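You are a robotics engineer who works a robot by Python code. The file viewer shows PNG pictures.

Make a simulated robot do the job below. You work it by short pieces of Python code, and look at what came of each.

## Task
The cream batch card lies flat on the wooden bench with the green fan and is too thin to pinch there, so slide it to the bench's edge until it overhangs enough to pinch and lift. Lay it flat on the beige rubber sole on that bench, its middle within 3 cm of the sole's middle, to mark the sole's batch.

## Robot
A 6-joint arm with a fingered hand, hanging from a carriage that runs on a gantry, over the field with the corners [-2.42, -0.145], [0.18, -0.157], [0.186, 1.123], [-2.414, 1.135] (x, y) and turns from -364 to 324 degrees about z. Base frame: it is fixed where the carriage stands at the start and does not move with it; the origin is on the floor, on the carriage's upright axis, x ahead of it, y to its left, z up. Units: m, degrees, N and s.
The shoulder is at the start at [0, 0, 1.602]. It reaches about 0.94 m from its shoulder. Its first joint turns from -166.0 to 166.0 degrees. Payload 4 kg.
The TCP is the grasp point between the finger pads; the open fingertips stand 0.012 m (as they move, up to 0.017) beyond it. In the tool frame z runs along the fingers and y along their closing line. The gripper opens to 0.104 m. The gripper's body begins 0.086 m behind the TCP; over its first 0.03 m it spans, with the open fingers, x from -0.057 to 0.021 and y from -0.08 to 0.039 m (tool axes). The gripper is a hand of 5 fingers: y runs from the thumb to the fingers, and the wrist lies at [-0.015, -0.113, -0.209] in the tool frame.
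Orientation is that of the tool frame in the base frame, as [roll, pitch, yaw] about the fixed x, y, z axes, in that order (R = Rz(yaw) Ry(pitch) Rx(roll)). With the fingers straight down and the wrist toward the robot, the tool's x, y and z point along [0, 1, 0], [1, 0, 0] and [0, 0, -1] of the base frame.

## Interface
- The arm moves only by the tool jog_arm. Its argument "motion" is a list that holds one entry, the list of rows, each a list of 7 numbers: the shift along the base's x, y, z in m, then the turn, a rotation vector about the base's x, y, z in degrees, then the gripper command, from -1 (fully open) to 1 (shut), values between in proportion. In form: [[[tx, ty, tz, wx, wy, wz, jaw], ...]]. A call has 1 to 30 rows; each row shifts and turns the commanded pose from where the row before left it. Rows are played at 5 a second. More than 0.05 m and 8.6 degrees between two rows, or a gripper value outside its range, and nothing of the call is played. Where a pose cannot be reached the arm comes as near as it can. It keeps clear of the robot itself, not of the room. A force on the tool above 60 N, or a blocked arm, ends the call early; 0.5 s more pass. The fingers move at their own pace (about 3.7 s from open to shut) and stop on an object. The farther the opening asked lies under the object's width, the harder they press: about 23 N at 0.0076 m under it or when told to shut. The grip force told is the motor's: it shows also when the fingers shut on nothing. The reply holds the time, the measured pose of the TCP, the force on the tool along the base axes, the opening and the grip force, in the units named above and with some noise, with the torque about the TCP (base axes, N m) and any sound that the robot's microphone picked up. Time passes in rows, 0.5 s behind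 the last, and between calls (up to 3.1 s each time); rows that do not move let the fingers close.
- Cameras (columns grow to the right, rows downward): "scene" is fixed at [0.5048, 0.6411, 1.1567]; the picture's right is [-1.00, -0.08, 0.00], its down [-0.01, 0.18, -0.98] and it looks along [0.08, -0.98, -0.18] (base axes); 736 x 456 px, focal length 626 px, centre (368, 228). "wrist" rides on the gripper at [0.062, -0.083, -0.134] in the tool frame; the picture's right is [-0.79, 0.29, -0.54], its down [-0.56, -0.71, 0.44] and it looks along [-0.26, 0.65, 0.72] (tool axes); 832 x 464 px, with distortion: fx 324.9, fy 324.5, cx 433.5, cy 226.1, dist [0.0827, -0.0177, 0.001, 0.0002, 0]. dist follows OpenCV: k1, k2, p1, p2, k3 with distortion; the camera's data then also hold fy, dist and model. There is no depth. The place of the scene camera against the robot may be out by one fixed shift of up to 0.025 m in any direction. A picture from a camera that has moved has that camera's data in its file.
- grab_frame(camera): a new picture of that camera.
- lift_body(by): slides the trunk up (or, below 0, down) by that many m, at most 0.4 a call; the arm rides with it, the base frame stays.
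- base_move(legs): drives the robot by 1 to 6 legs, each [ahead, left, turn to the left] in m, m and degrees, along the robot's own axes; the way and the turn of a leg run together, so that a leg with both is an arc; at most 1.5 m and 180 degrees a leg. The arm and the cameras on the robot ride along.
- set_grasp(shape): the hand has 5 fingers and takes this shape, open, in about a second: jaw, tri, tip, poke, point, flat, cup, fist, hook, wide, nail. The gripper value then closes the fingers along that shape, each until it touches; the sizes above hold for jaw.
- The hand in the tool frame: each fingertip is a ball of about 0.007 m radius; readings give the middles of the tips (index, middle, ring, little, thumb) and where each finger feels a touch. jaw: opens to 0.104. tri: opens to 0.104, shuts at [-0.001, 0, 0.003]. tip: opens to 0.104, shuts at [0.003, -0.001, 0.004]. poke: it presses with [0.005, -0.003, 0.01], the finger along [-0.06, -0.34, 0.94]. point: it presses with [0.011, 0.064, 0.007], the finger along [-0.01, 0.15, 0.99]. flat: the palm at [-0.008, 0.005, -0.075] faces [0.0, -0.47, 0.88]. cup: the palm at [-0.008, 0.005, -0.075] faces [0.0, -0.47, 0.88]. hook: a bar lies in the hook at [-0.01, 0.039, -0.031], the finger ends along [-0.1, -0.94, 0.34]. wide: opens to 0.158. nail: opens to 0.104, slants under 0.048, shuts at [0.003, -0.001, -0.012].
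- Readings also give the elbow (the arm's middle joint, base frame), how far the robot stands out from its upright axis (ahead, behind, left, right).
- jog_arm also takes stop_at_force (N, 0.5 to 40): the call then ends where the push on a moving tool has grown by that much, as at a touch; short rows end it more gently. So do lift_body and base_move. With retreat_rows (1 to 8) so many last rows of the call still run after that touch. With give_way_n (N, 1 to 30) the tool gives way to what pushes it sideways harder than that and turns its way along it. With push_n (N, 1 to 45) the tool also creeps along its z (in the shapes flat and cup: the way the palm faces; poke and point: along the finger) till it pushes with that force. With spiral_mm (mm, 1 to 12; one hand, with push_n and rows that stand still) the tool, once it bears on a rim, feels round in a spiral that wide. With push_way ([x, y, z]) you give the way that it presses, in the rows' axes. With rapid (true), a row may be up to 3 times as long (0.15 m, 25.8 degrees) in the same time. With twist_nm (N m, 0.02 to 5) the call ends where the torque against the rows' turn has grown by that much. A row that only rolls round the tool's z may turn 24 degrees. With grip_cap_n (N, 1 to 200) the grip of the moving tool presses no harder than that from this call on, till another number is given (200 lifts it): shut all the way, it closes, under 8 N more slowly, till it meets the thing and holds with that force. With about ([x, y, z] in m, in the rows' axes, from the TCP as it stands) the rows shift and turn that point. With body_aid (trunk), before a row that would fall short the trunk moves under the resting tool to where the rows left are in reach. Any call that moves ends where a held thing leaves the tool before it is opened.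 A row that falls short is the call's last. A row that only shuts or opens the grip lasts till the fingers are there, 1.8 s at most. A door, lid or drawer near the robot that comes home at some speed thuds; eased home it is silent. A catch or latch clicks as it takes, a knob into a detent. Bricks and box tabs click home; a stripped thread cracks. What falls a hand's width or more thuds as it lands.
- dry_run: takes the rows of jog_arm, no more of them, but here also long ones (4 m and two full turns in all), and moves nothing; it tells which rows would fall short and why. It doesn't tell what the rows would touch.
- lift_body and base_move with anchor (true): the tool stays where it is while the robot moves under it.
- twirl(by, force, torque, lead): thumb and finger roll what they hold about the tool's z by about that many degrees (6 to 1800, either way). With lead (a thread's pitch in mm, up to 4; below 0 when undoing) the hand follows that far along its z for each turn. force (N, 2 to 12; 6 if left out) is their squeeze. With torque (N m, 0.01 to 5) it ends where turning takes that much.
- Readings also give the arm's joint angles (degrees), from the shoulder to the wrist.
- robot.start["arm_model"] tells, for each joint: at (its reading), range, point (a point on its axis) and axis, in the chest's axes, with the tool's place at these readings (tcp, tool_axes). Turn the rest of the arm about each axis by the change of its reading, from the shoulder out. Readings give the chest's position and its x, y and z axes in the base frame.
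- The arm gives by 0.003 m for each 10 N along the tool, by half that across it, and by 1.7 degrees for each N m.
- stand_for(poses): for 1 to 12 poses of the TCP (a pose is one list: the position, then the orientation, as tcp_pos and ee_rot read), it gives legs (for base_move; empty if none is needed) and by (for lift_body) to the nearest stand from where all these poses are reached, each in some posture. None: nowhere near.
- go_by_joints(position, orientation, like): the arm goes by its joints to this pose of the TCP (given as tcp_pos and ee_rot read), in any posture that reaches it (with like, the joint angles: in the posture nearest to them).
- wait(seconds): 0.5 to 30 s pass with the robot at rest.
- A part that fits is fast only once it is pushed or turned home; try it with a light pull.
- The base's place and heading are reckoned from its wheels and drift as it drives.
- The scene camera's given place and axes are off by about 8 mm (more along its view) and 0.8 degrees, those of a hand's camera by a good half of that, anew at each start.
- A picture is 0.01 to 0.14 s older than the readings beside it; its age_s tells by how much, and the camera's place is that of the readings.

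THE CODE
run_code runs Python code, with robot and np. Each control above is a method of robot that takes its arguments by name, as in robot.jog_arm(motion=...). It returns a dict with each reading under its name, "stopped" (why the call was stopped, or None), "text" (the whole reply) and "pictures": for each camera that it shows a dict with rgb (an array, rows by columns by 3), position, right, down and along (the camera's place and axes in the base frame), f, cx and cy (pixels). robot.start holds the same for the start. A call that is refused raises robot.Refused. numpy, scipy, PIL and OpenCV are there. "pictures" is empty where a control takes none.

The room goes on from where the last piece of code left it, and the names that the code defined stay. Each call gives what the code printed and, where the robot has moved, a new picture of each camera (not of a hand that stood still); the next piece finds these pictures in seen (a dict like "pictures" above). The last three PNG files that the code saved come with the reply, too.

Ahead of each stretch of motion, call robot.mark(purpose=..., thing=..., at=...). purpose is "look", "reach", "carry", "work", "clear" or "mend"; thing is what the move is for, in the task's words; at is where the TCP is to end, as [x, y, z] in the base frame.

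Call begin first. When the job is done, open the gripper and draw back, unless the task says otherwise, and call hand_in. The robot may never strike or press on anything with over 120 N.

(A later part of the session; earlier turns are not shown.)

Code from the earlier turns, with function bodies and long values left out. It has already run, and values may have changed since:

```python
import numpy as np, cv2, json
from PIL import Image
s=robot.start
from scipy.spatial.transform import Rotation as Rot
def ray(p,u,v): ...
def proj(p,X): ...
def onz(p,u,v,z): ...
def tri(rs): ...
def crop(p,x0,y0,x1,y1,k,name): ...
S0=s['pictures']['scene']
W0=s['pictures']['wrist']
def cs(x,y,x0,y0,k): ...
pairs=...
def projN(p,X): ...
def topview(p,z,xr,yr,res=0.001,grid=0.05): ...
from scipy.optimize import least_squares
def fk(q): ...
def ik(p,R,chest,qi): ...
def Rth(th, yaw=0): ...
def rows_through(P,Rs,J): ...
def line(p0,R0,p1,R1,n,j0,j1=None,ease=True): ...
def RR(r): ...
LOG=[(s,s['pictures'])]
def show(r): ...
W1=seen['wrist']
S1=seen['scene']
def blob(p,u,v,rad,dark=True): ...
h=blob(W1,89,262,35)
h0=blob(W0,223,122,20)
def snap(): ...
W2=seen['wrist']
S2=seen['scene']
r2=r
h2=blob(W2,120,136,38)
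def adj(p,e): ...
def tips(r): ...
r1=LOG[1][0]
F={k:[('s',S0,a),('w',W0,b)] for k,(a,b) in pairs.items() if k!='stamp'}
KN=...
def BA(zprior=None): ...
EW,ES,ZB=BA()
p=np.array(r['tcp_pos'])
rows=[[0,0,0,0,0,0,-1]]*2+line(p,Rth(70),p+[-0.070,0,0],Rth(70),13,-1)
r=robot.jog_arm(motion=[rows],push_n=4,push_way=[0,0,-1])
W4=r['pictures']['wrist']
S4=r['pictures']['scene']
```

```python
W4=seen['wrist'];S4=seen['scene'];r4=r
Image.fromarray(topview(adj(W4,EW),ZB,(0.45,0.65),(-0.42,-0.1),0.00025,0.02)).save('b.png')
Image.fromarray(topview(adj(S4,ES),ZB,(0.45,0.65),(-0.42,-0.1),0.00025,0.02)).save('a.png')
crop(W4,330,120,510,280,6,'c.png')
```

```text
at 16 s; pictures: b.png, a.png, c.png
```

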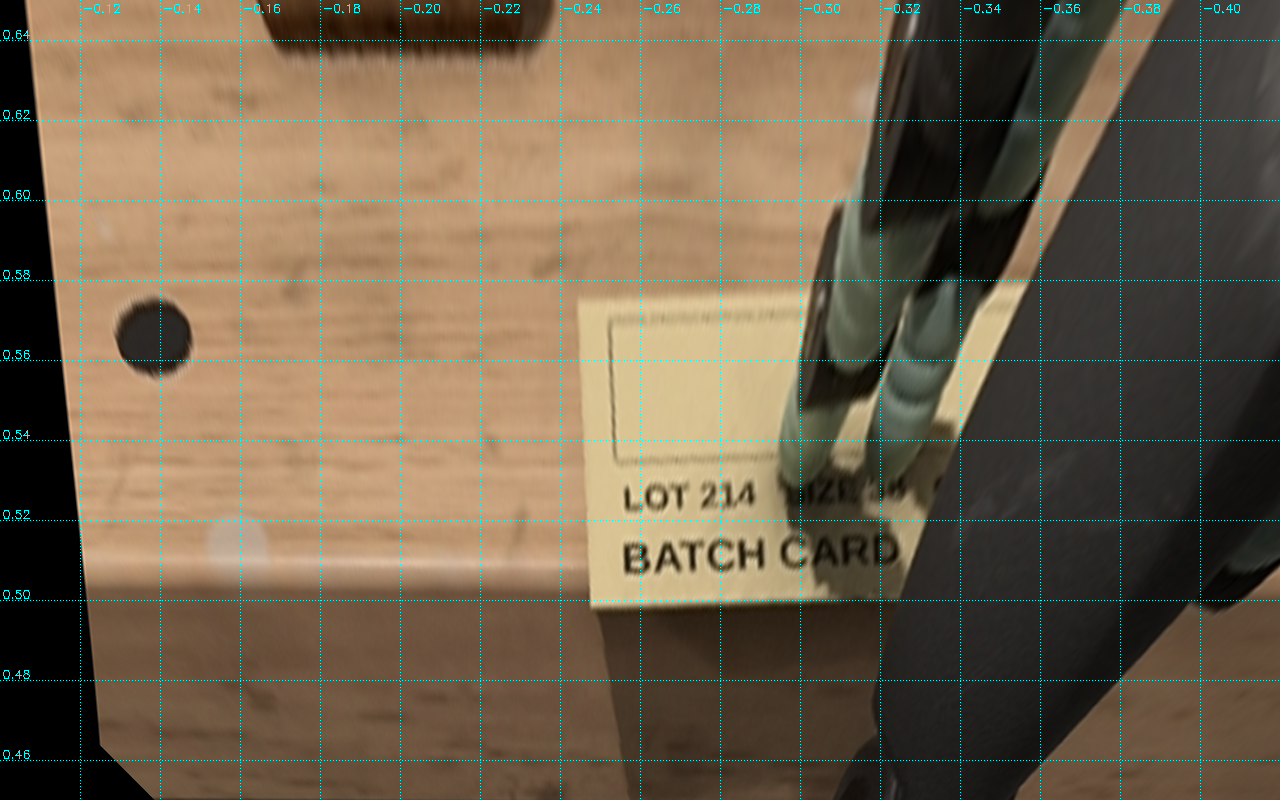

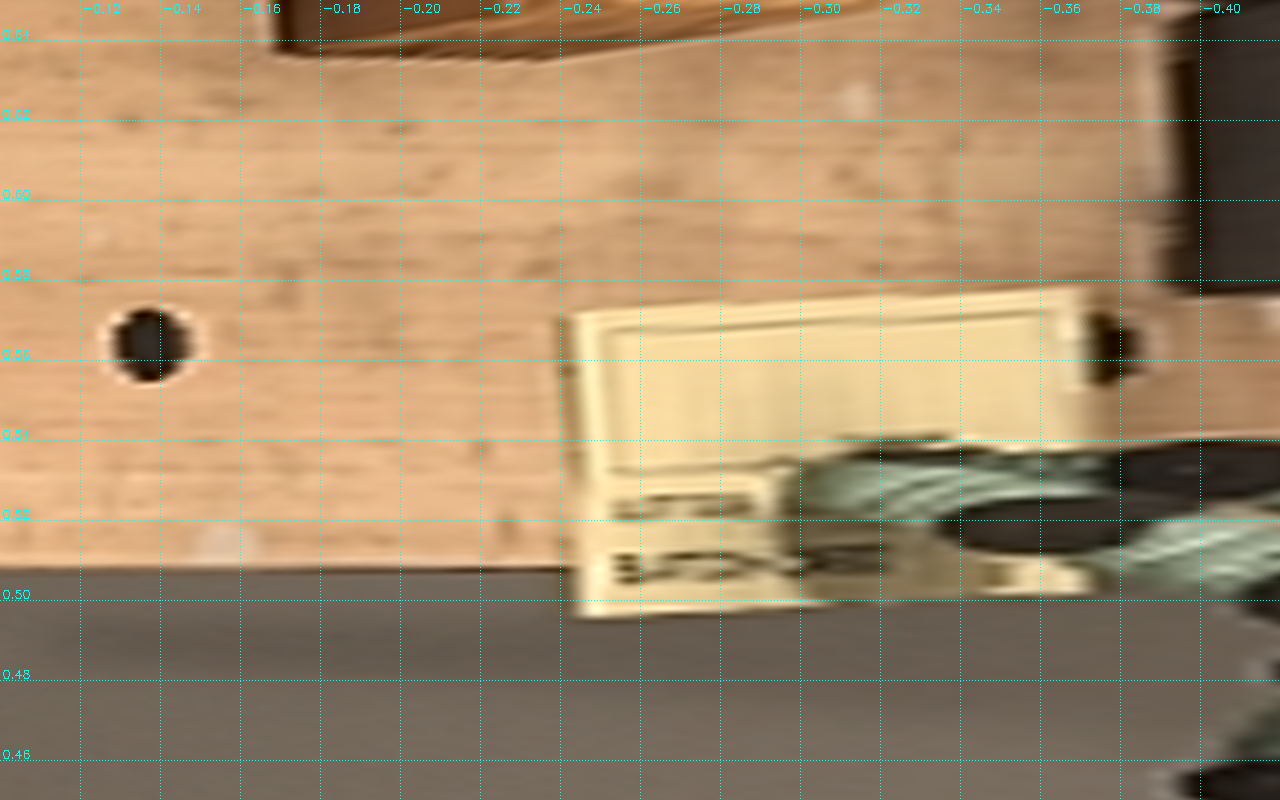

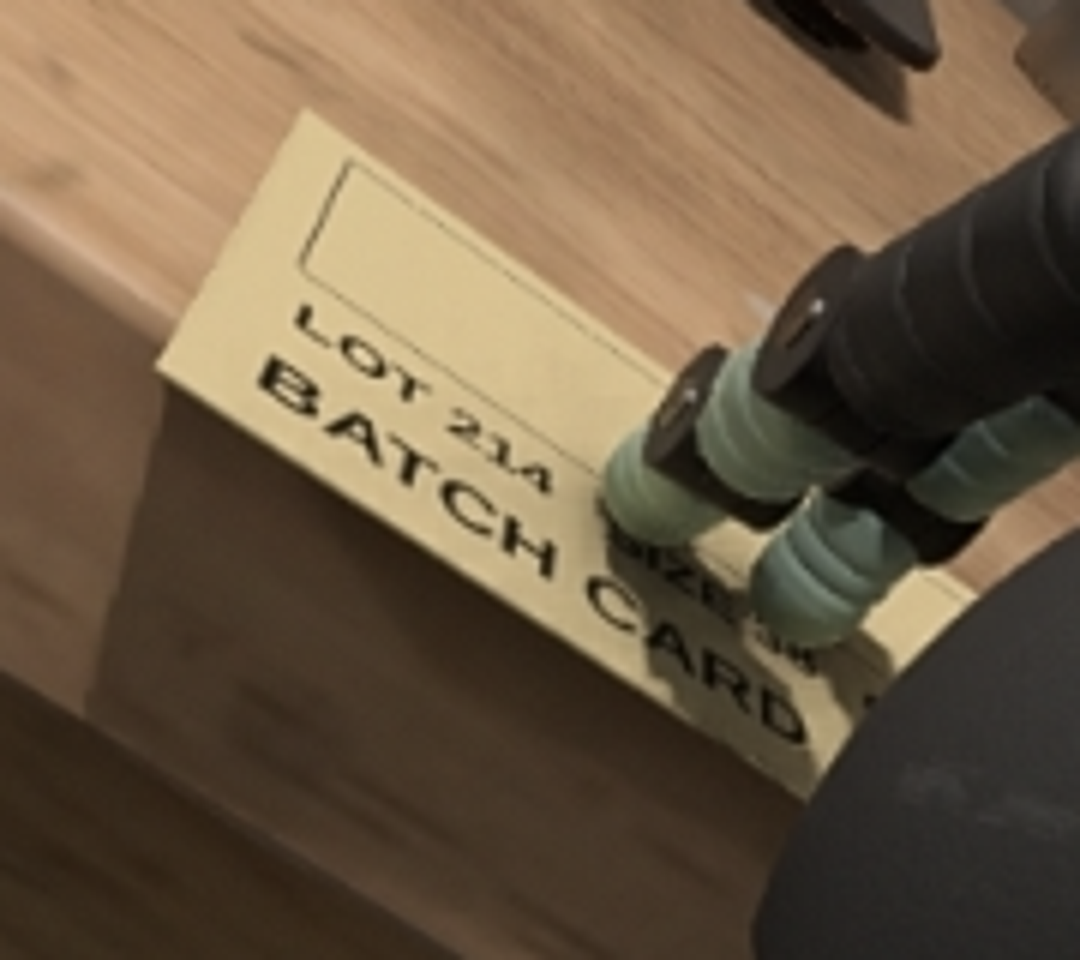

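```python
FT=np.array([0.0007,0.058,0.0032])
def tcp_for(ft,th,yaw=0,off=FT): return np.array(ft)-Rth(th,yaw)@off
pc=np.array([0.4728,-0.3088,0.8685])
f0=pc+Rth(70)@FT
way=[(f0,70),(f0+[0,0,0.006],70),([0.534,-0.308,0.896],68),([0.545,-0.308,0.897],64),([0.553,-0.308,0.895],61),([0.555,-0.308,0.8915],60)]
P=[tcp_for(f,t) for f,t in way]
robot.mark(purpose='reach',thing='cream batch card',at=[float(v) for v in P[-1]-[0,0,0.004]])
r=robot.jog_arm(motion=[rows_through(P,[Rth(t) for f,t in way],[-1]*len(P))]);print(tips(r)[:2],r['contact_force'],r.get('touch'))
r=robot.jog_arm(motion=[[[0,0,-0.0015,0,0,0,-1]]*6],stop_at_force=2.5);show(r);print(tips(r))
a,P5=snap()
Image.fromarray(topview(adj(P5['scene'],ES),ZB,(0.45,0.65),(-0.42,-0.1),0.00025,0.02)).save('a.png')
crop(P5['scene'],350,210,510,340,7,'c.png')
```

```text
[[ 0.5535 -0.2967  0.8916]
 [ 0.5545 -0.3175  0.8917]] [-0.3, -0.4, 0.8] None
stopped stopped in row 5: the force on the tool changed by as much as was asked; the commanded pose now lies on the row's line, as far along as the tool got
time 18.6
tcp_pos [0.5025, -0.308, 0.8603]
ee_rot [149.9, -0.1, 89.7]
contact_force [0.3, 0.1, 1.0]
moment [0.04, -0.08, -0.02]
opening 0.1033
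grip_force 0.0
fingertips [[0.0112, 0.0583, 0.003], [-0.0096, 0.0584, 0.0033], [-0.0261, -0.0071, -0.0558], [-0.0421, -0.0094, -0.0619], [-0.0003, -0.0602, 0.0017]]
joint angles [56.6, 19.9, 0.0, 91.7, -66.7, -33.3, 21.7]
chest position [0.0004, 0.0001, 1.2588]
* touch [[0.0109, 0.0553, 0.0094], [-0.01, 0.0559, 0.0089], None, None, None]
* joints allow a turn about the tool's z of [60.0, -20.0]
* stopped in row 5 the force on the tool changed by as much as was asked; the commanded pose now lies on the row's line, as far along as the tool got
[[ 0.5545 -0.2971  0.887 ]
 [ 0.5546 -0.3179  0.8867]
 [ 0.4682 -0.334   0.905 ]
 [ 0.4631 -0.35    0.9091]
 [ 0.4513 -0.308   0.8286]]
at 19 s; pictures: scene, wrist, a.png, c.png
```

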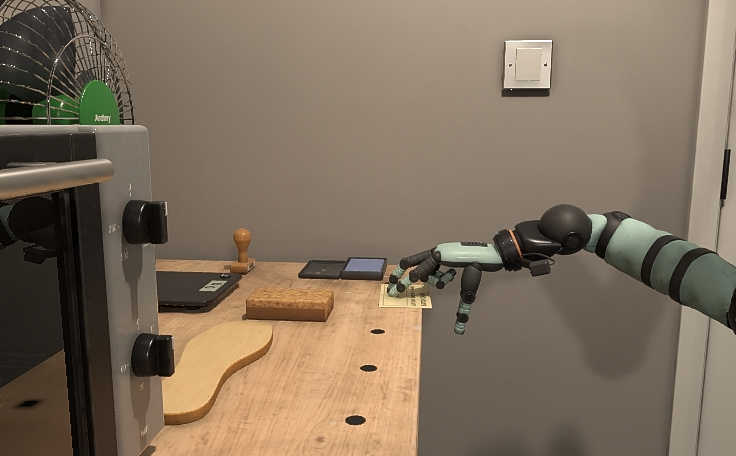

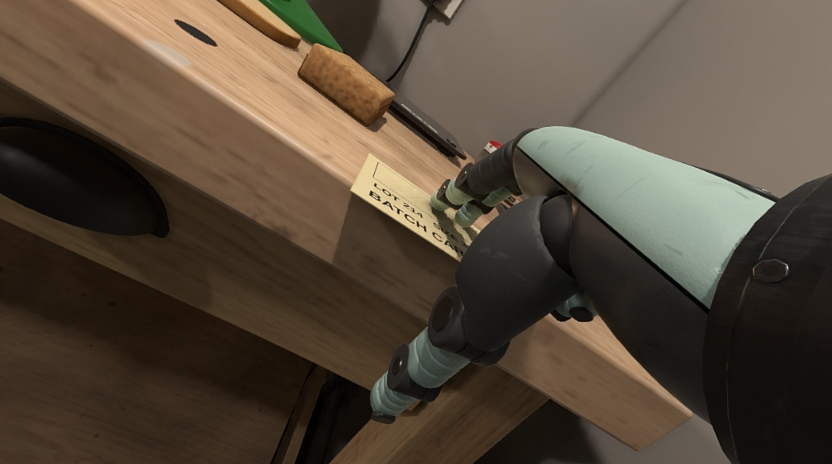

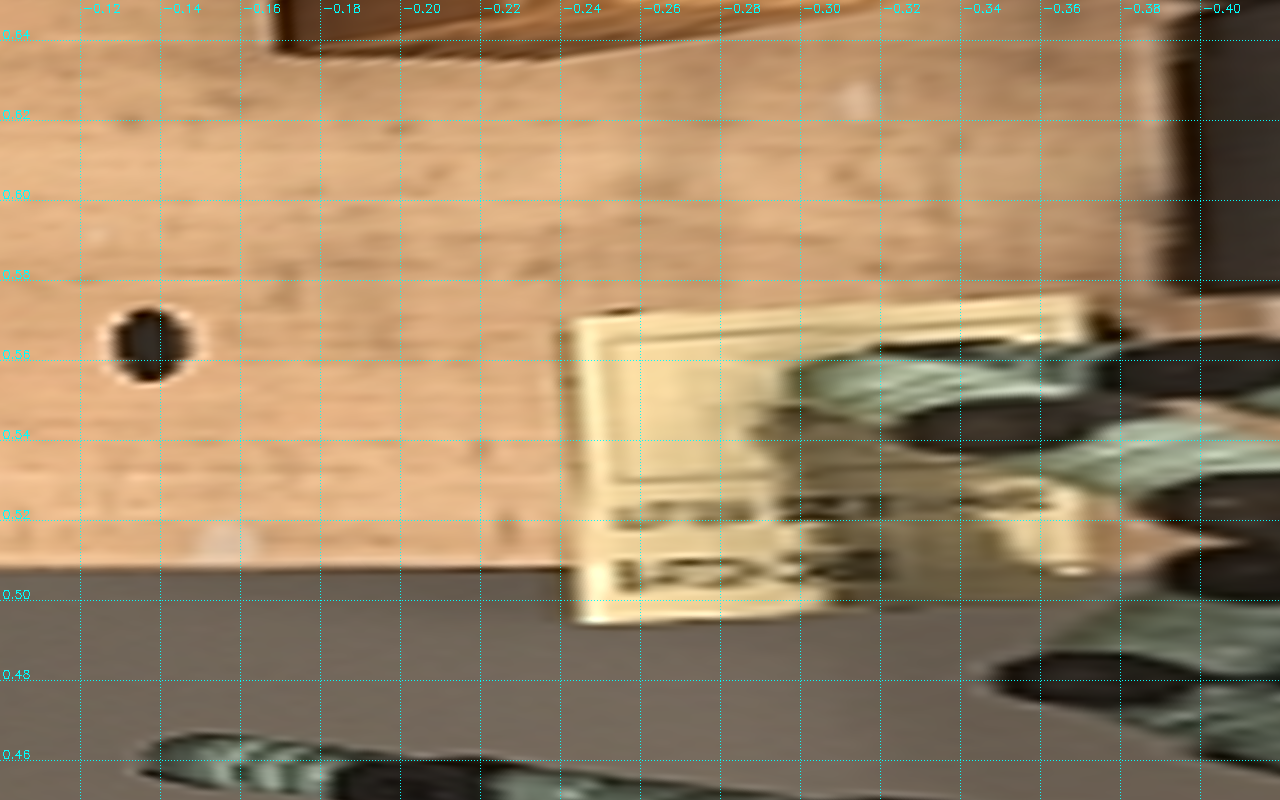

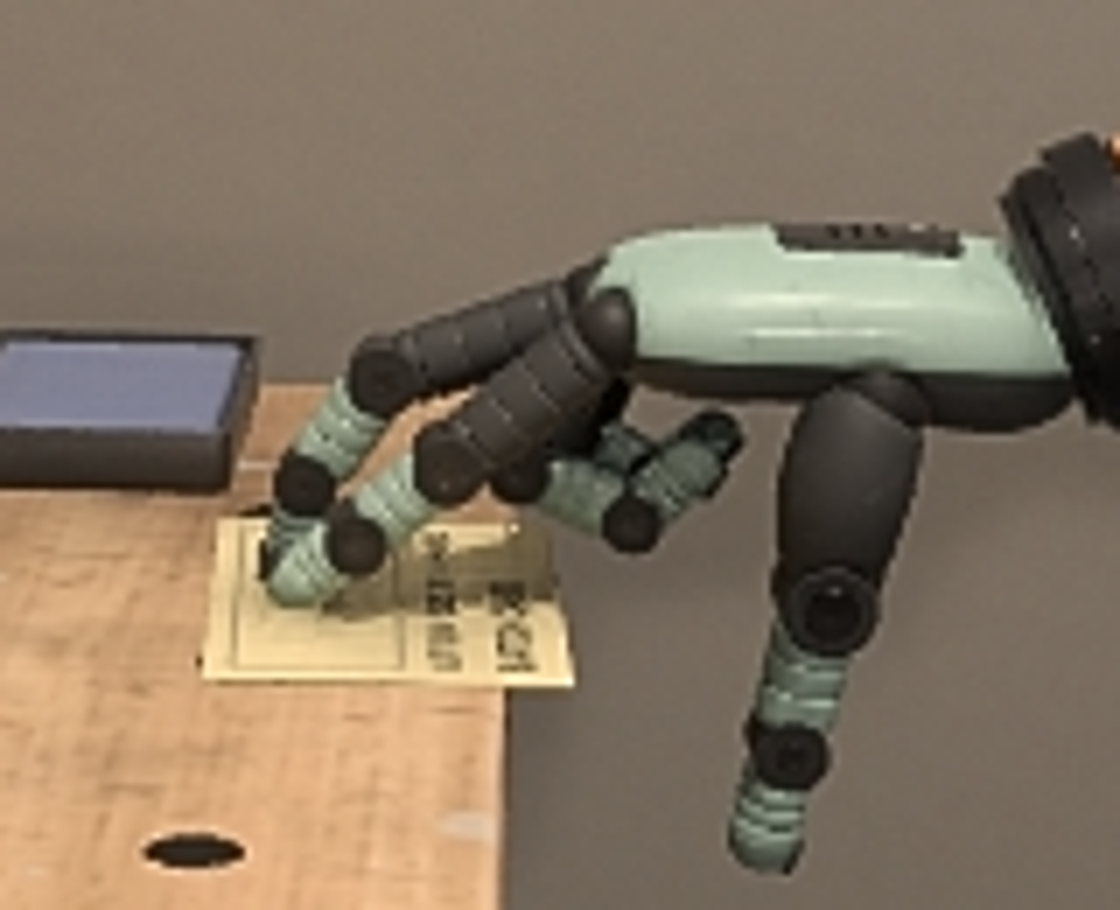

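```python
p=np.array(r['tcp_pos'])
robot.mark(purpose='work',thing='cream batch card',at=[float(v) for v in p+[-0.018,0,0]])
rows=[[0,0,0,0,0,0,-1]]*2+line(p,Rth(60),p+[-0.018,0,0],Rth(60),6,-1)
r=robot.jog_arm(motion=[rows],push_n=3.5,push_way=[0,0,-1]);show(r);print(tips(r))
a,P6=snap()
Image.fromarray(topview(adj(P6['scene'],ES),ZB,(0.45,0.65),(-0.42,-0.1),0.00025,0.02)).save('a.png')
Image.fromarray(topview(adj(P6['wrist'],EW),ZB,(0.45,0.65),(-0.42,-0.1),0.00025,0.02)).save('b.png')
```

```text
stopped None
time 20.7
tcp_pos [0.4851, -0.3074, 0.859]
ee_rot [149.6, -0.1, 89.8]
contact_force [1.8, 0.8, 4.8]
moment [0.0, -0.19, 0.02]
opening 0.103
grip_force 0.0
fingertips [[0.0112, 0.0583, 0.003], [-0.0101, 0.0607, 0.0043], [-0.0261, -0.0071, -0.0558], [-0.0421, -0.0094, -0.0619], [-0.0003, -0.0602, 0.0017]]
joint angles [58.8, 18.3, 0.0, 94.0, -69.2, -32.6, 22.7]
chest position [0.0007, 0.0, 1.2589]
* touch [[0.0109, 0.0549, 0.0078], [-0.0105, 0.0563, 0.0092], None, None, None]
* joints allow a turn about the tool's z of [60.0, -20.0]
[[ 0.5369 -0.2964  0.8859]
 [ 0.5396 -0.3177  0.886 ]
 [ 0.4506 -0.3335  0.9035]
 [ 0.4455 -0.3494  0.9076]
 [ 0.434  -0.3075  0.8271]]
at 21 s; pictures: scene, wrist, a.png, b.png
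```

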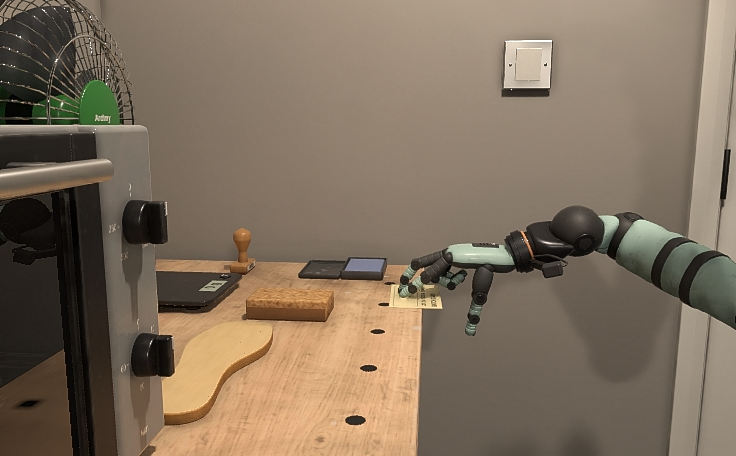

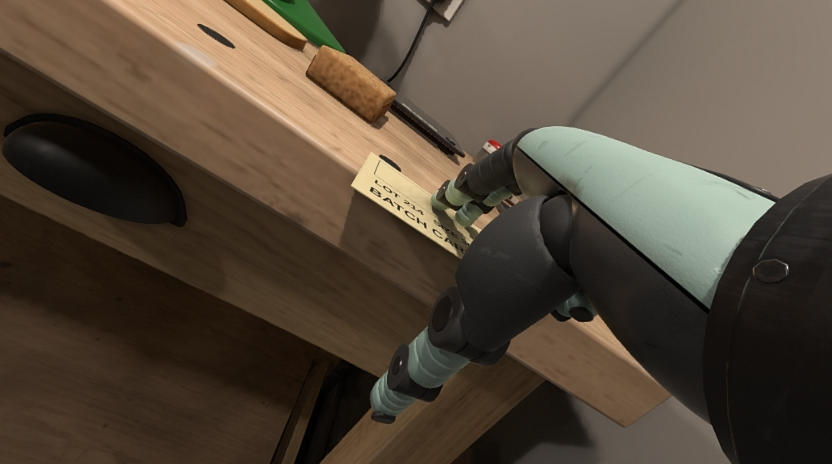

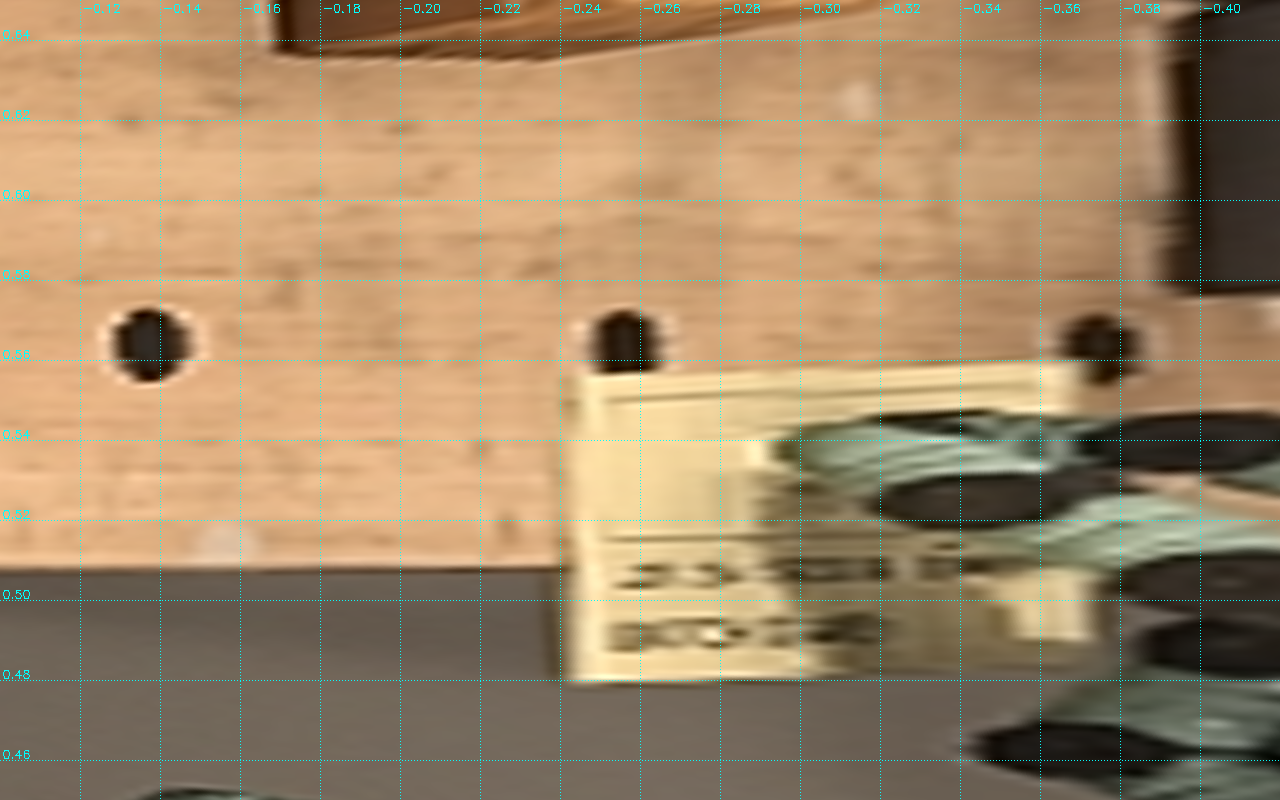

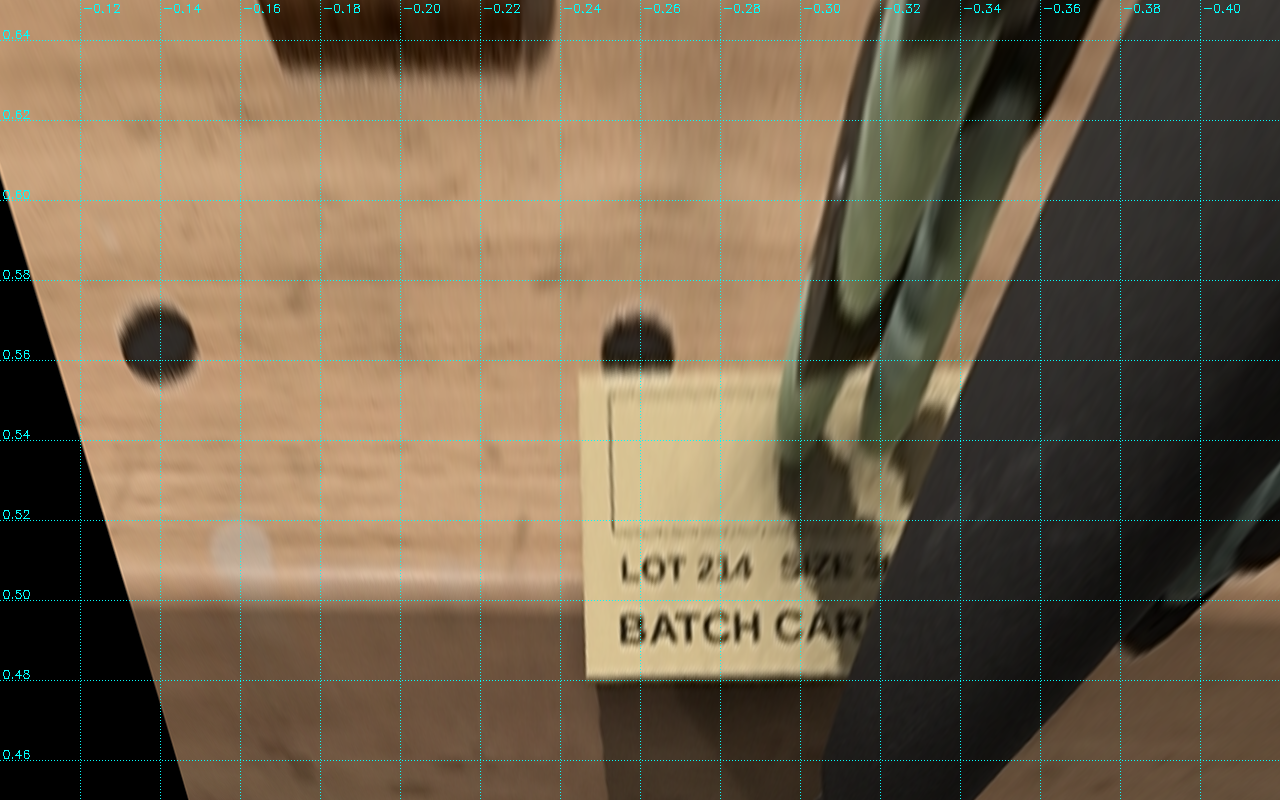

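```python
pc=np.array([0.4845,-0.308,0.858])
goal=np.array([0.485,-0.307,0.883])
n=15
t=np.linspace(0,1,n+1);u=(1-np.cos(np.pi*t))/2
p1=pc+[0,0,0.007]
P=[pc]+[p1+(goal-p1)*np.array([a,a,np.sin(b*np.pi/2)])+np.array([-0.004*np.sin(np.pi*a),0,0]) for a,b in zip(u,t)]
TH=[60]+list(60+(7-60)*u);J=[-1]+list(-1+1.5*t)
rows=rows_through(P,[Rth(a) for a in TH],J)
for p_,th,j in zip(P,TH,J):
    hw=0.0075+0.052*(1-j)/2
    print(round(th),'fing',(p_+Rth(th)@[0,hw,0.005])[[0,2]],'thumb',(p_+Rth(th)@[0,-hw,0.007])[[0,2]],'pip',(p_+Rth(th)@[0,0.0216,-0.032])[[0,2]])
d=robot.dry_run(motion=[rows]);print(d['text'])
if 'every row is in reach' in d['text']:
    robot.mark(purpose='reach',thing='cream batch card',at=[0.49,-0.307,0.883])
    r=robot.jog_arm(motion=[rows]);show(r);print(tips(r))
    a,P7=snap()
    crop(P7['scene'],370,230,530,360,7,'c.png')
    crop(P7['wrist'],300,160,540,380,5,'b.png')
    Image.fromarray(topview(adj(P7['scene'],ES),ZB,(0.45,0.65),(-0.42,-0.1),0.00025,0.02)).save('a.png')
```

```text
60 fing [0.5385 0.8834] thumb [0.4365 0.8222] pip [0.4872 0.8965]
60 fing [0.5385 0.8904] thumb [0.4365 0.8292] pip [0.4872 0.9035]
59 fing [0.5359 0.8915] thumb [0.4389 0.8319] pip [0.4867 0.9054]
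58 fing [0.5326 0.8935] thumb [0.4418 0.8338] pip [0.4851 0.9073]
55 fing [0.5286 0.8962] thumb [0.4451 0.8351] pip [0.4827 0.9092]
51 fing [0.524  0.8992] thumb [0.4487 0.8361] pip [0.4794 0.9108]
47 fing [0.5191 0.9022] thumb [0.4527 0.837 ] pip [0.4756 0.9121]
42 fing [0.5141 0.905 ] thumb [0.4572 0.8381] pip [0.4716 0.913 ]
36 fing [0.5092 0.9074] thumb [0.462  0.8396] pip [0.4678 0.9134]
31 fing [0.5049 0.9091] thumb [0.4671 0.8415] pip [0.4644 0.9133]
25 fing [0.5012 0.9101] thumb [0.4722 0.8439] pip [0.4616 0.9128]
20 fing [0.4983 0.9103] thumb [0.477  0.8467] pip [0.4595 0.9119]
16 fing [0.4961 0.9098] thumb [0.4813 0.8498] pip [0.458  0.9109]
12 fing [0.4946 0.9087] thumb [0.4847 0.853 ] pip [0.457  0.9099]
9 fing [0.4935 0.9072] thumb [0.4872 0.8561] pip [0.4563 0.9091]
8 fing [0.4929 0.9051] thumb [0.4887 0.8591] pip [0.456  0.9085]
7 fing [0.4925 0.9027] thumb [0.4894 0.8618] pip [0.4559 0.9083]
every row is in reach
fingertips at the last pose, as now bent (base frame): [[0.495, -0.296, 0.94], [0.496, -0.317, 0.942], [0.429, -0.333, 0.883], [0.422, -0.349, 0.881], [0.48, -0.307, 0.823]]
stopped None
time 24.4
tcp_pos [0.4846, -0.306, 0.8822]
ee_rot [96.9, -0.1, 89.8]
contact_force [-0.5, -0.8, 0.2]
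moment [0.02, -0.02, 0.0]
opening 0.0274
grip_force 0.1
fingertips [[0.0064, 0.0185, 0.0043], [-0.0105, 0.0189, 0.0039], [-0.0259, -0.0072, -0.056], [-0.0421, -0.0094, -0.0619], [-0.0002, -0.0208, 0.0022]]
joint angles [60.9, 20.4, 0.0, 50.3, -72.7, 37.9, -21.3]
chest position [0.0003, 0.0001, 1.2588]
* joints allow a turn about the tool's z of [140.0, 0.0]
[[ 0.4911 -0.2997  0.9001]
 [ 0.4907 -0.3166  0.9005]
 [ 0.4281 -0.3317  0.8817]
 [ 0.4219 -0.3479  0.8802]
 [ 0.4843 -0.3062  0.8613]]
at 24 s; pictures: scene, wrist, c.png, b.png, a.png
```

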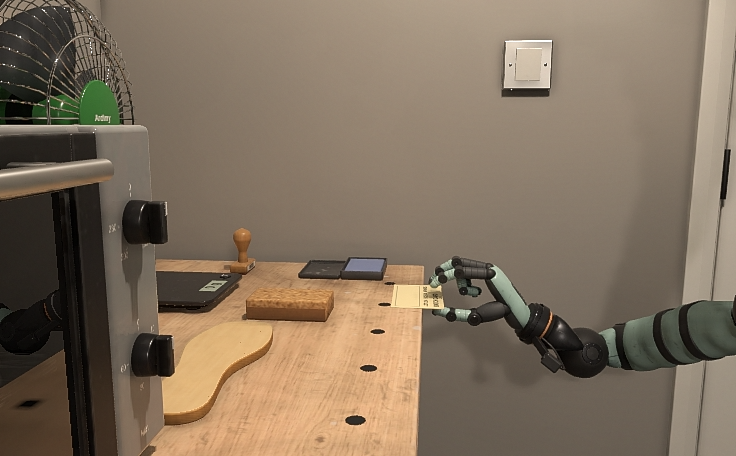

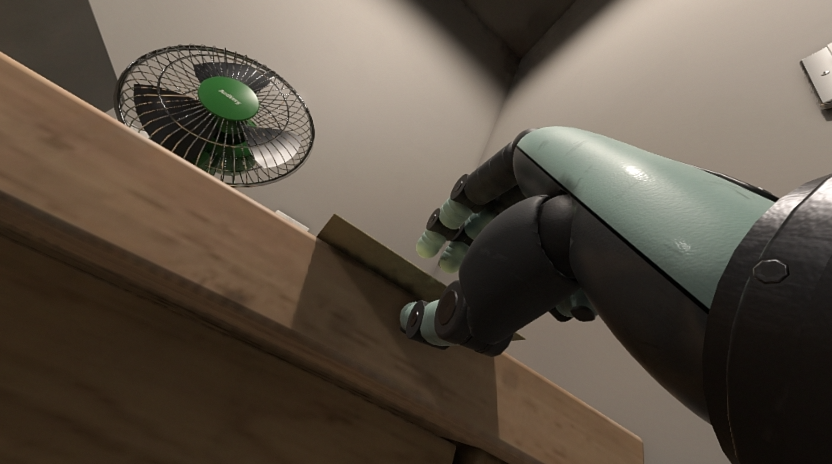

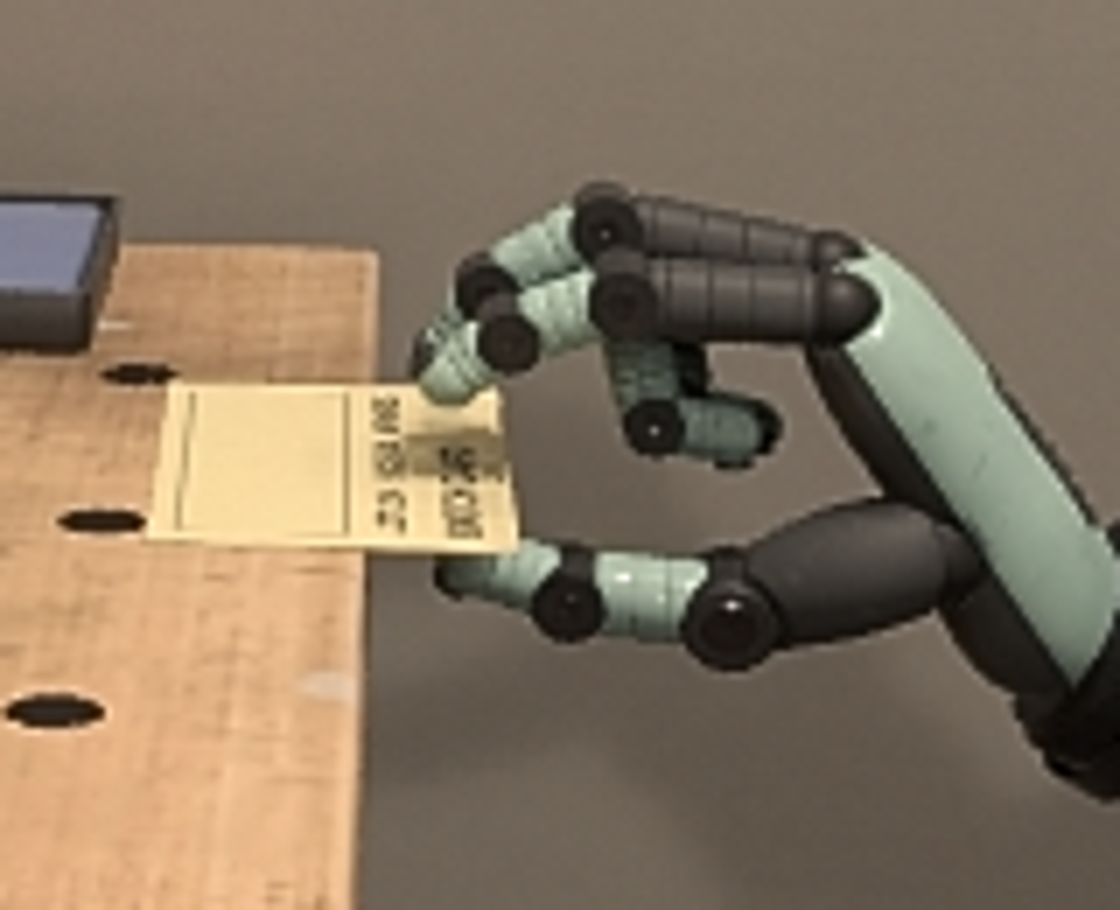

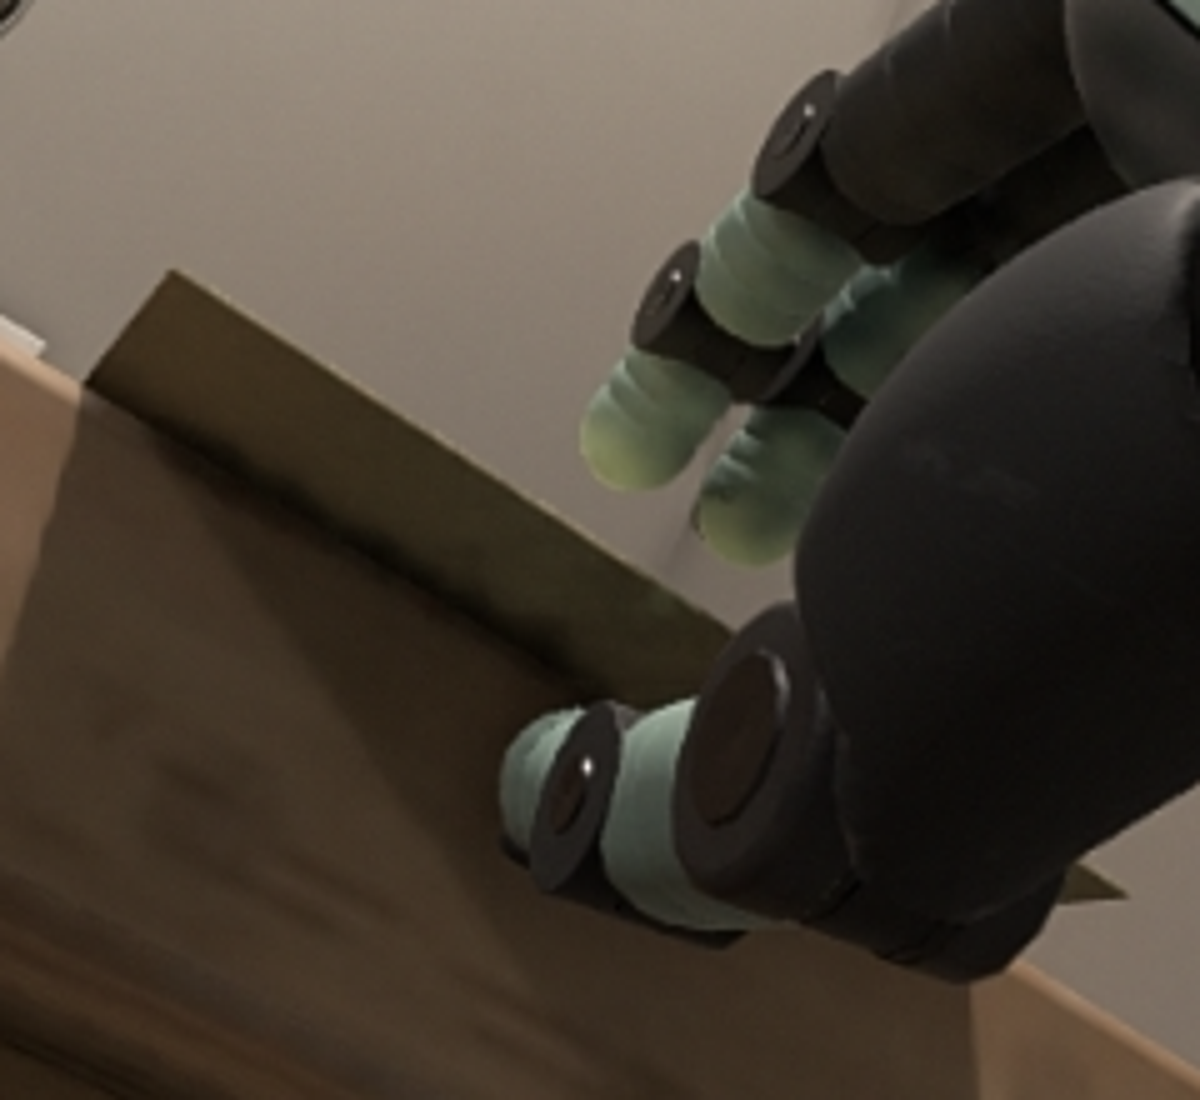

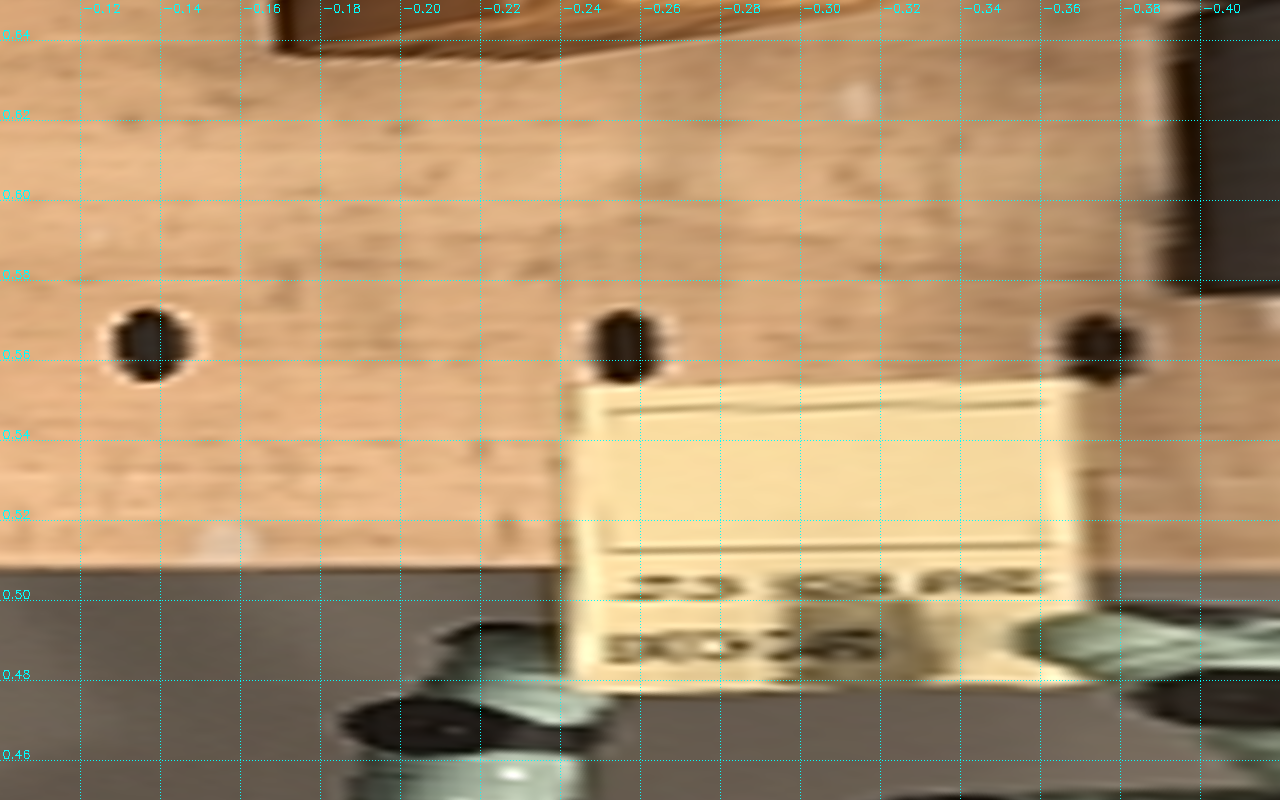

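```python
robot.mark(purpose='reach',thing='cream batch card',at=[0.489,-0.306,0.883])
rows=[[0.002,0,0.0004,0,0,0,0.62],[0.002,0,0.0004,0,0,0,0.74],[0,0,0,0,0,0,1]]
r=robot.jog_arm(motion=[rows],grip_cap_n=8);show(r);print(tips(r))
a,P8=snap()
crop(P8['scene'],370,230,530,360,7,'c.png')
crop(P8['wrist'],300,160,540,380,5,'b.png')
```

```text
stopped None
time 26.3
tcp_pos [0.4893, -0.3067, 0.8828]
ee_rot [96.9, -0.1, 89.9]
contact_force [0.8, 0.3, -0.6]
moment [-0.02, -0.01, 0.01]
opening 0.0
grip_force 8.1
fingertips [[0.0058, 0.003, 0.0048], [-0.0102, 0.0036, 0.0044], [-0.0257, -0.0068, -0.0569], [-0.042, -0.0096, -0.0627], [-0.0002, -0.0083, 0.0025]]
joint angles [60.5, 20.9, 0.0, 49.8, -72.3, 38.0, -21.3]
chest position [0.0003, 0.0001, 1.2588]
* touch [[0.0063, -0.0024, 0.0051], [-0.0097, -0.0014, 0.0048], None, None, [-0.0001, -0.0032, 0.0027]]
* joints allow a turn about the tool's z of [140.0, 0.0]
[[ 0.4944 -0.3009  0.8852]
 [ 0.4941 -0.3169  0.8858]
 [ 0.432  -0.3323  0.8828]
 [ 0.4258 -0.3486  0.8807]
 [ 0.4908 -0.3069  0.8743]]
at 26 s; pictures: scene, wrist, c.png, b.png
```

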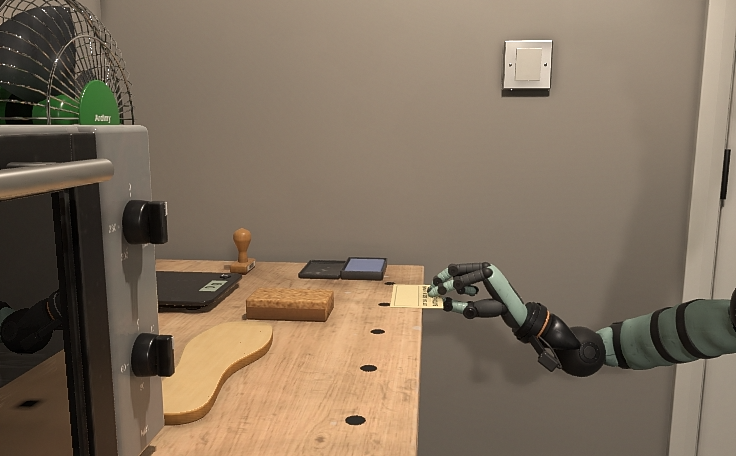

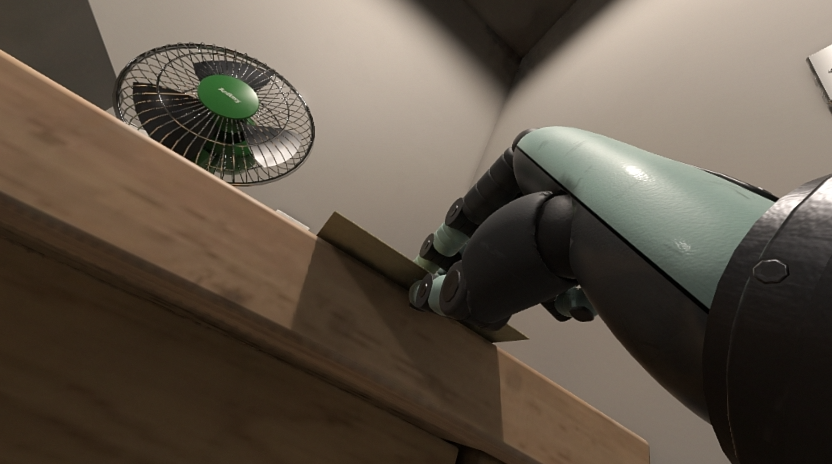

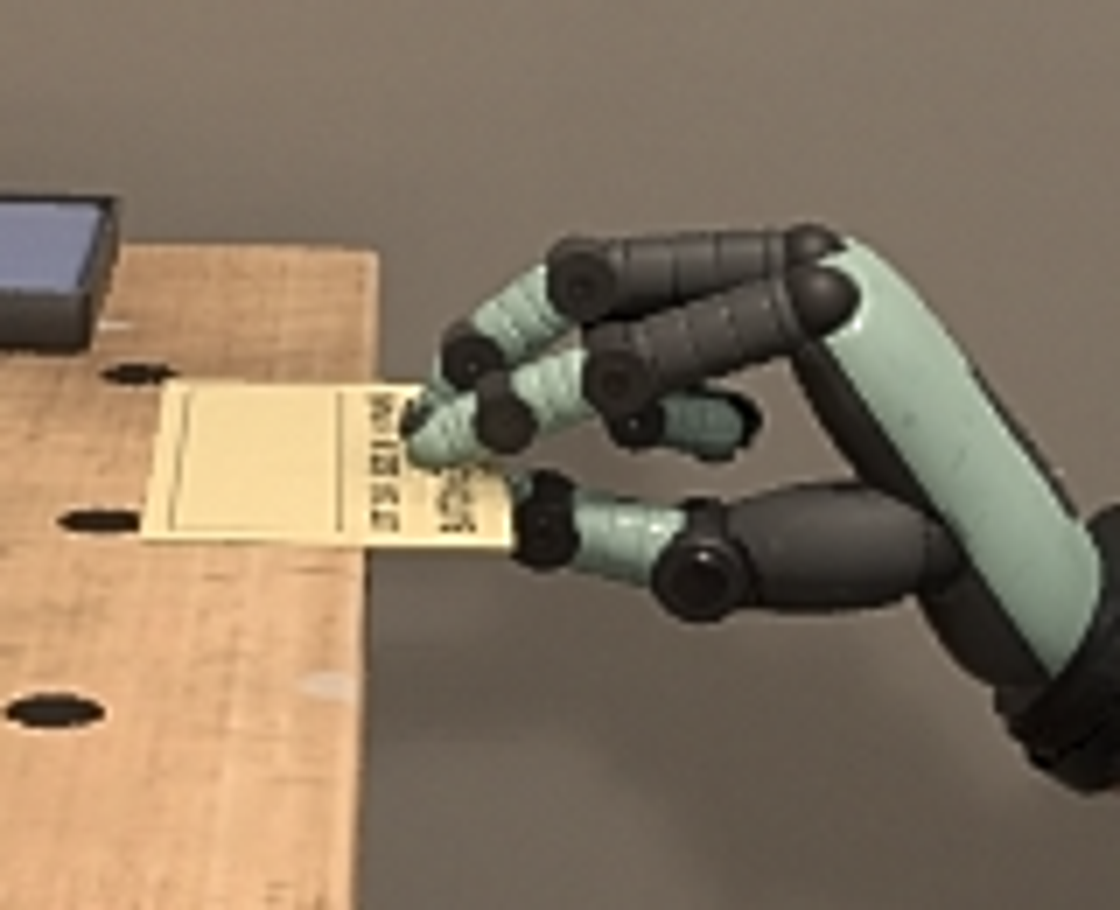

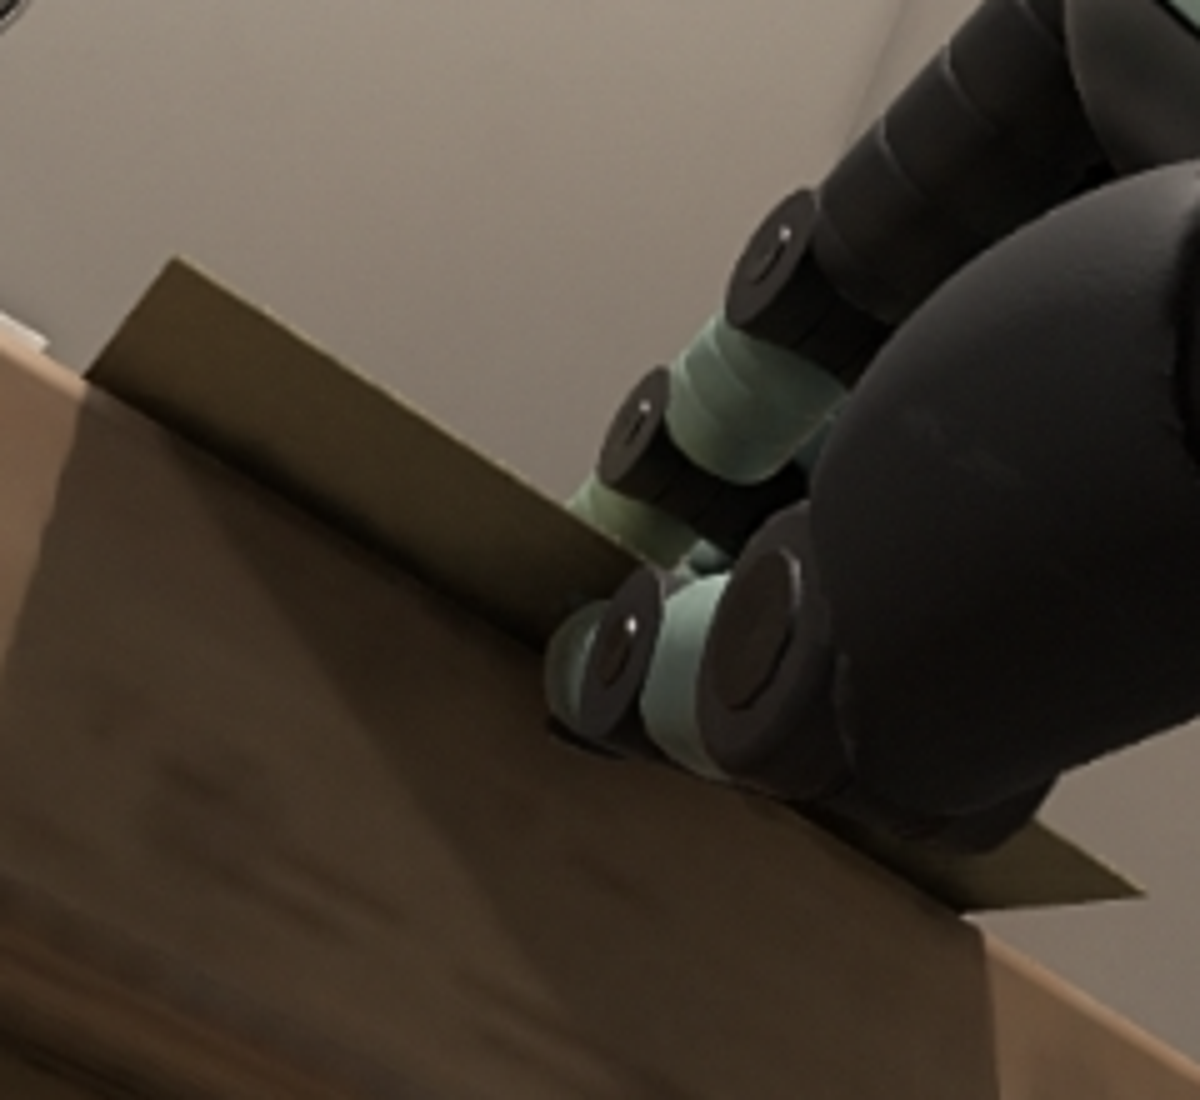

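```python
robot.mark(purpose='carry',thing='cream batch card',at=[0.489,-0.303,0.945])
pc=np.array([0.489,-0.307,0.8835])
rows=line(pc,Rth(7),[0.489,-0.303,0.945],Rth(10),7,1)
r=robot.jog_arm(motion=[rows]);show(r);print(tips(r));r9=r
a,P9=snap()
crop(P9['scene'],370,190,530,320,7,'c.png')
Image.fromarray(topview(adj(S0,ES),0.890,(0.65,0.85),(-0.18,0.2),0.0003,0.02)).save('a.png')
Image.fromarray(topview(adj(W1,EW),0.890,(0.65,0.85),(-0.18,0.2),0.0003,0.02)).save('b.png')
```

```text
stopped None
time 28.0
tcp_pos [0.4893, -0.303, 0.947]
ee_rot [99.9, -0.2, 90.1]
contact_force [-0.5, 0.2, -0.2]
moment [-0.03, 0.0, 0.01]
opening 0.0
grip_force 8.2
fingertips [[0.0058, 0.003, 0.0048], [-0.0101, 0.0032, 0.0043], [-0.0274, -0.0048, -0.0666], [-0.0431, -0.0066, -0.0707], [-0.0002, -0.0083, 0.0025]]
joint angles [59.7, 12.8, 0.0, 78.6, -59.1, 26.3, 1.6]
chest position [0.0004, 0.0001, 1.2588]
* touch [[0.0058, -0.0008, 0.0048], [-0.0103, -0.002, 0.0045], None, None, [-0.0004, -0.0029, 0.0024]]
* joints allow a turn about the tool's z of [130.0, -30.0]
[[ 0.4945 -0.2972  0.9492]
 [ 0.4941 -0.3131  0.9494]
 [ 0.4229 -0.3305  0.9536]
 [ 0.4186 -0.3462  0.9525]
 [ 0.4903 -0.3032  0.9384]]
at 28 s; pictures: scene, wrist, c.png, a.png, b.png
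```

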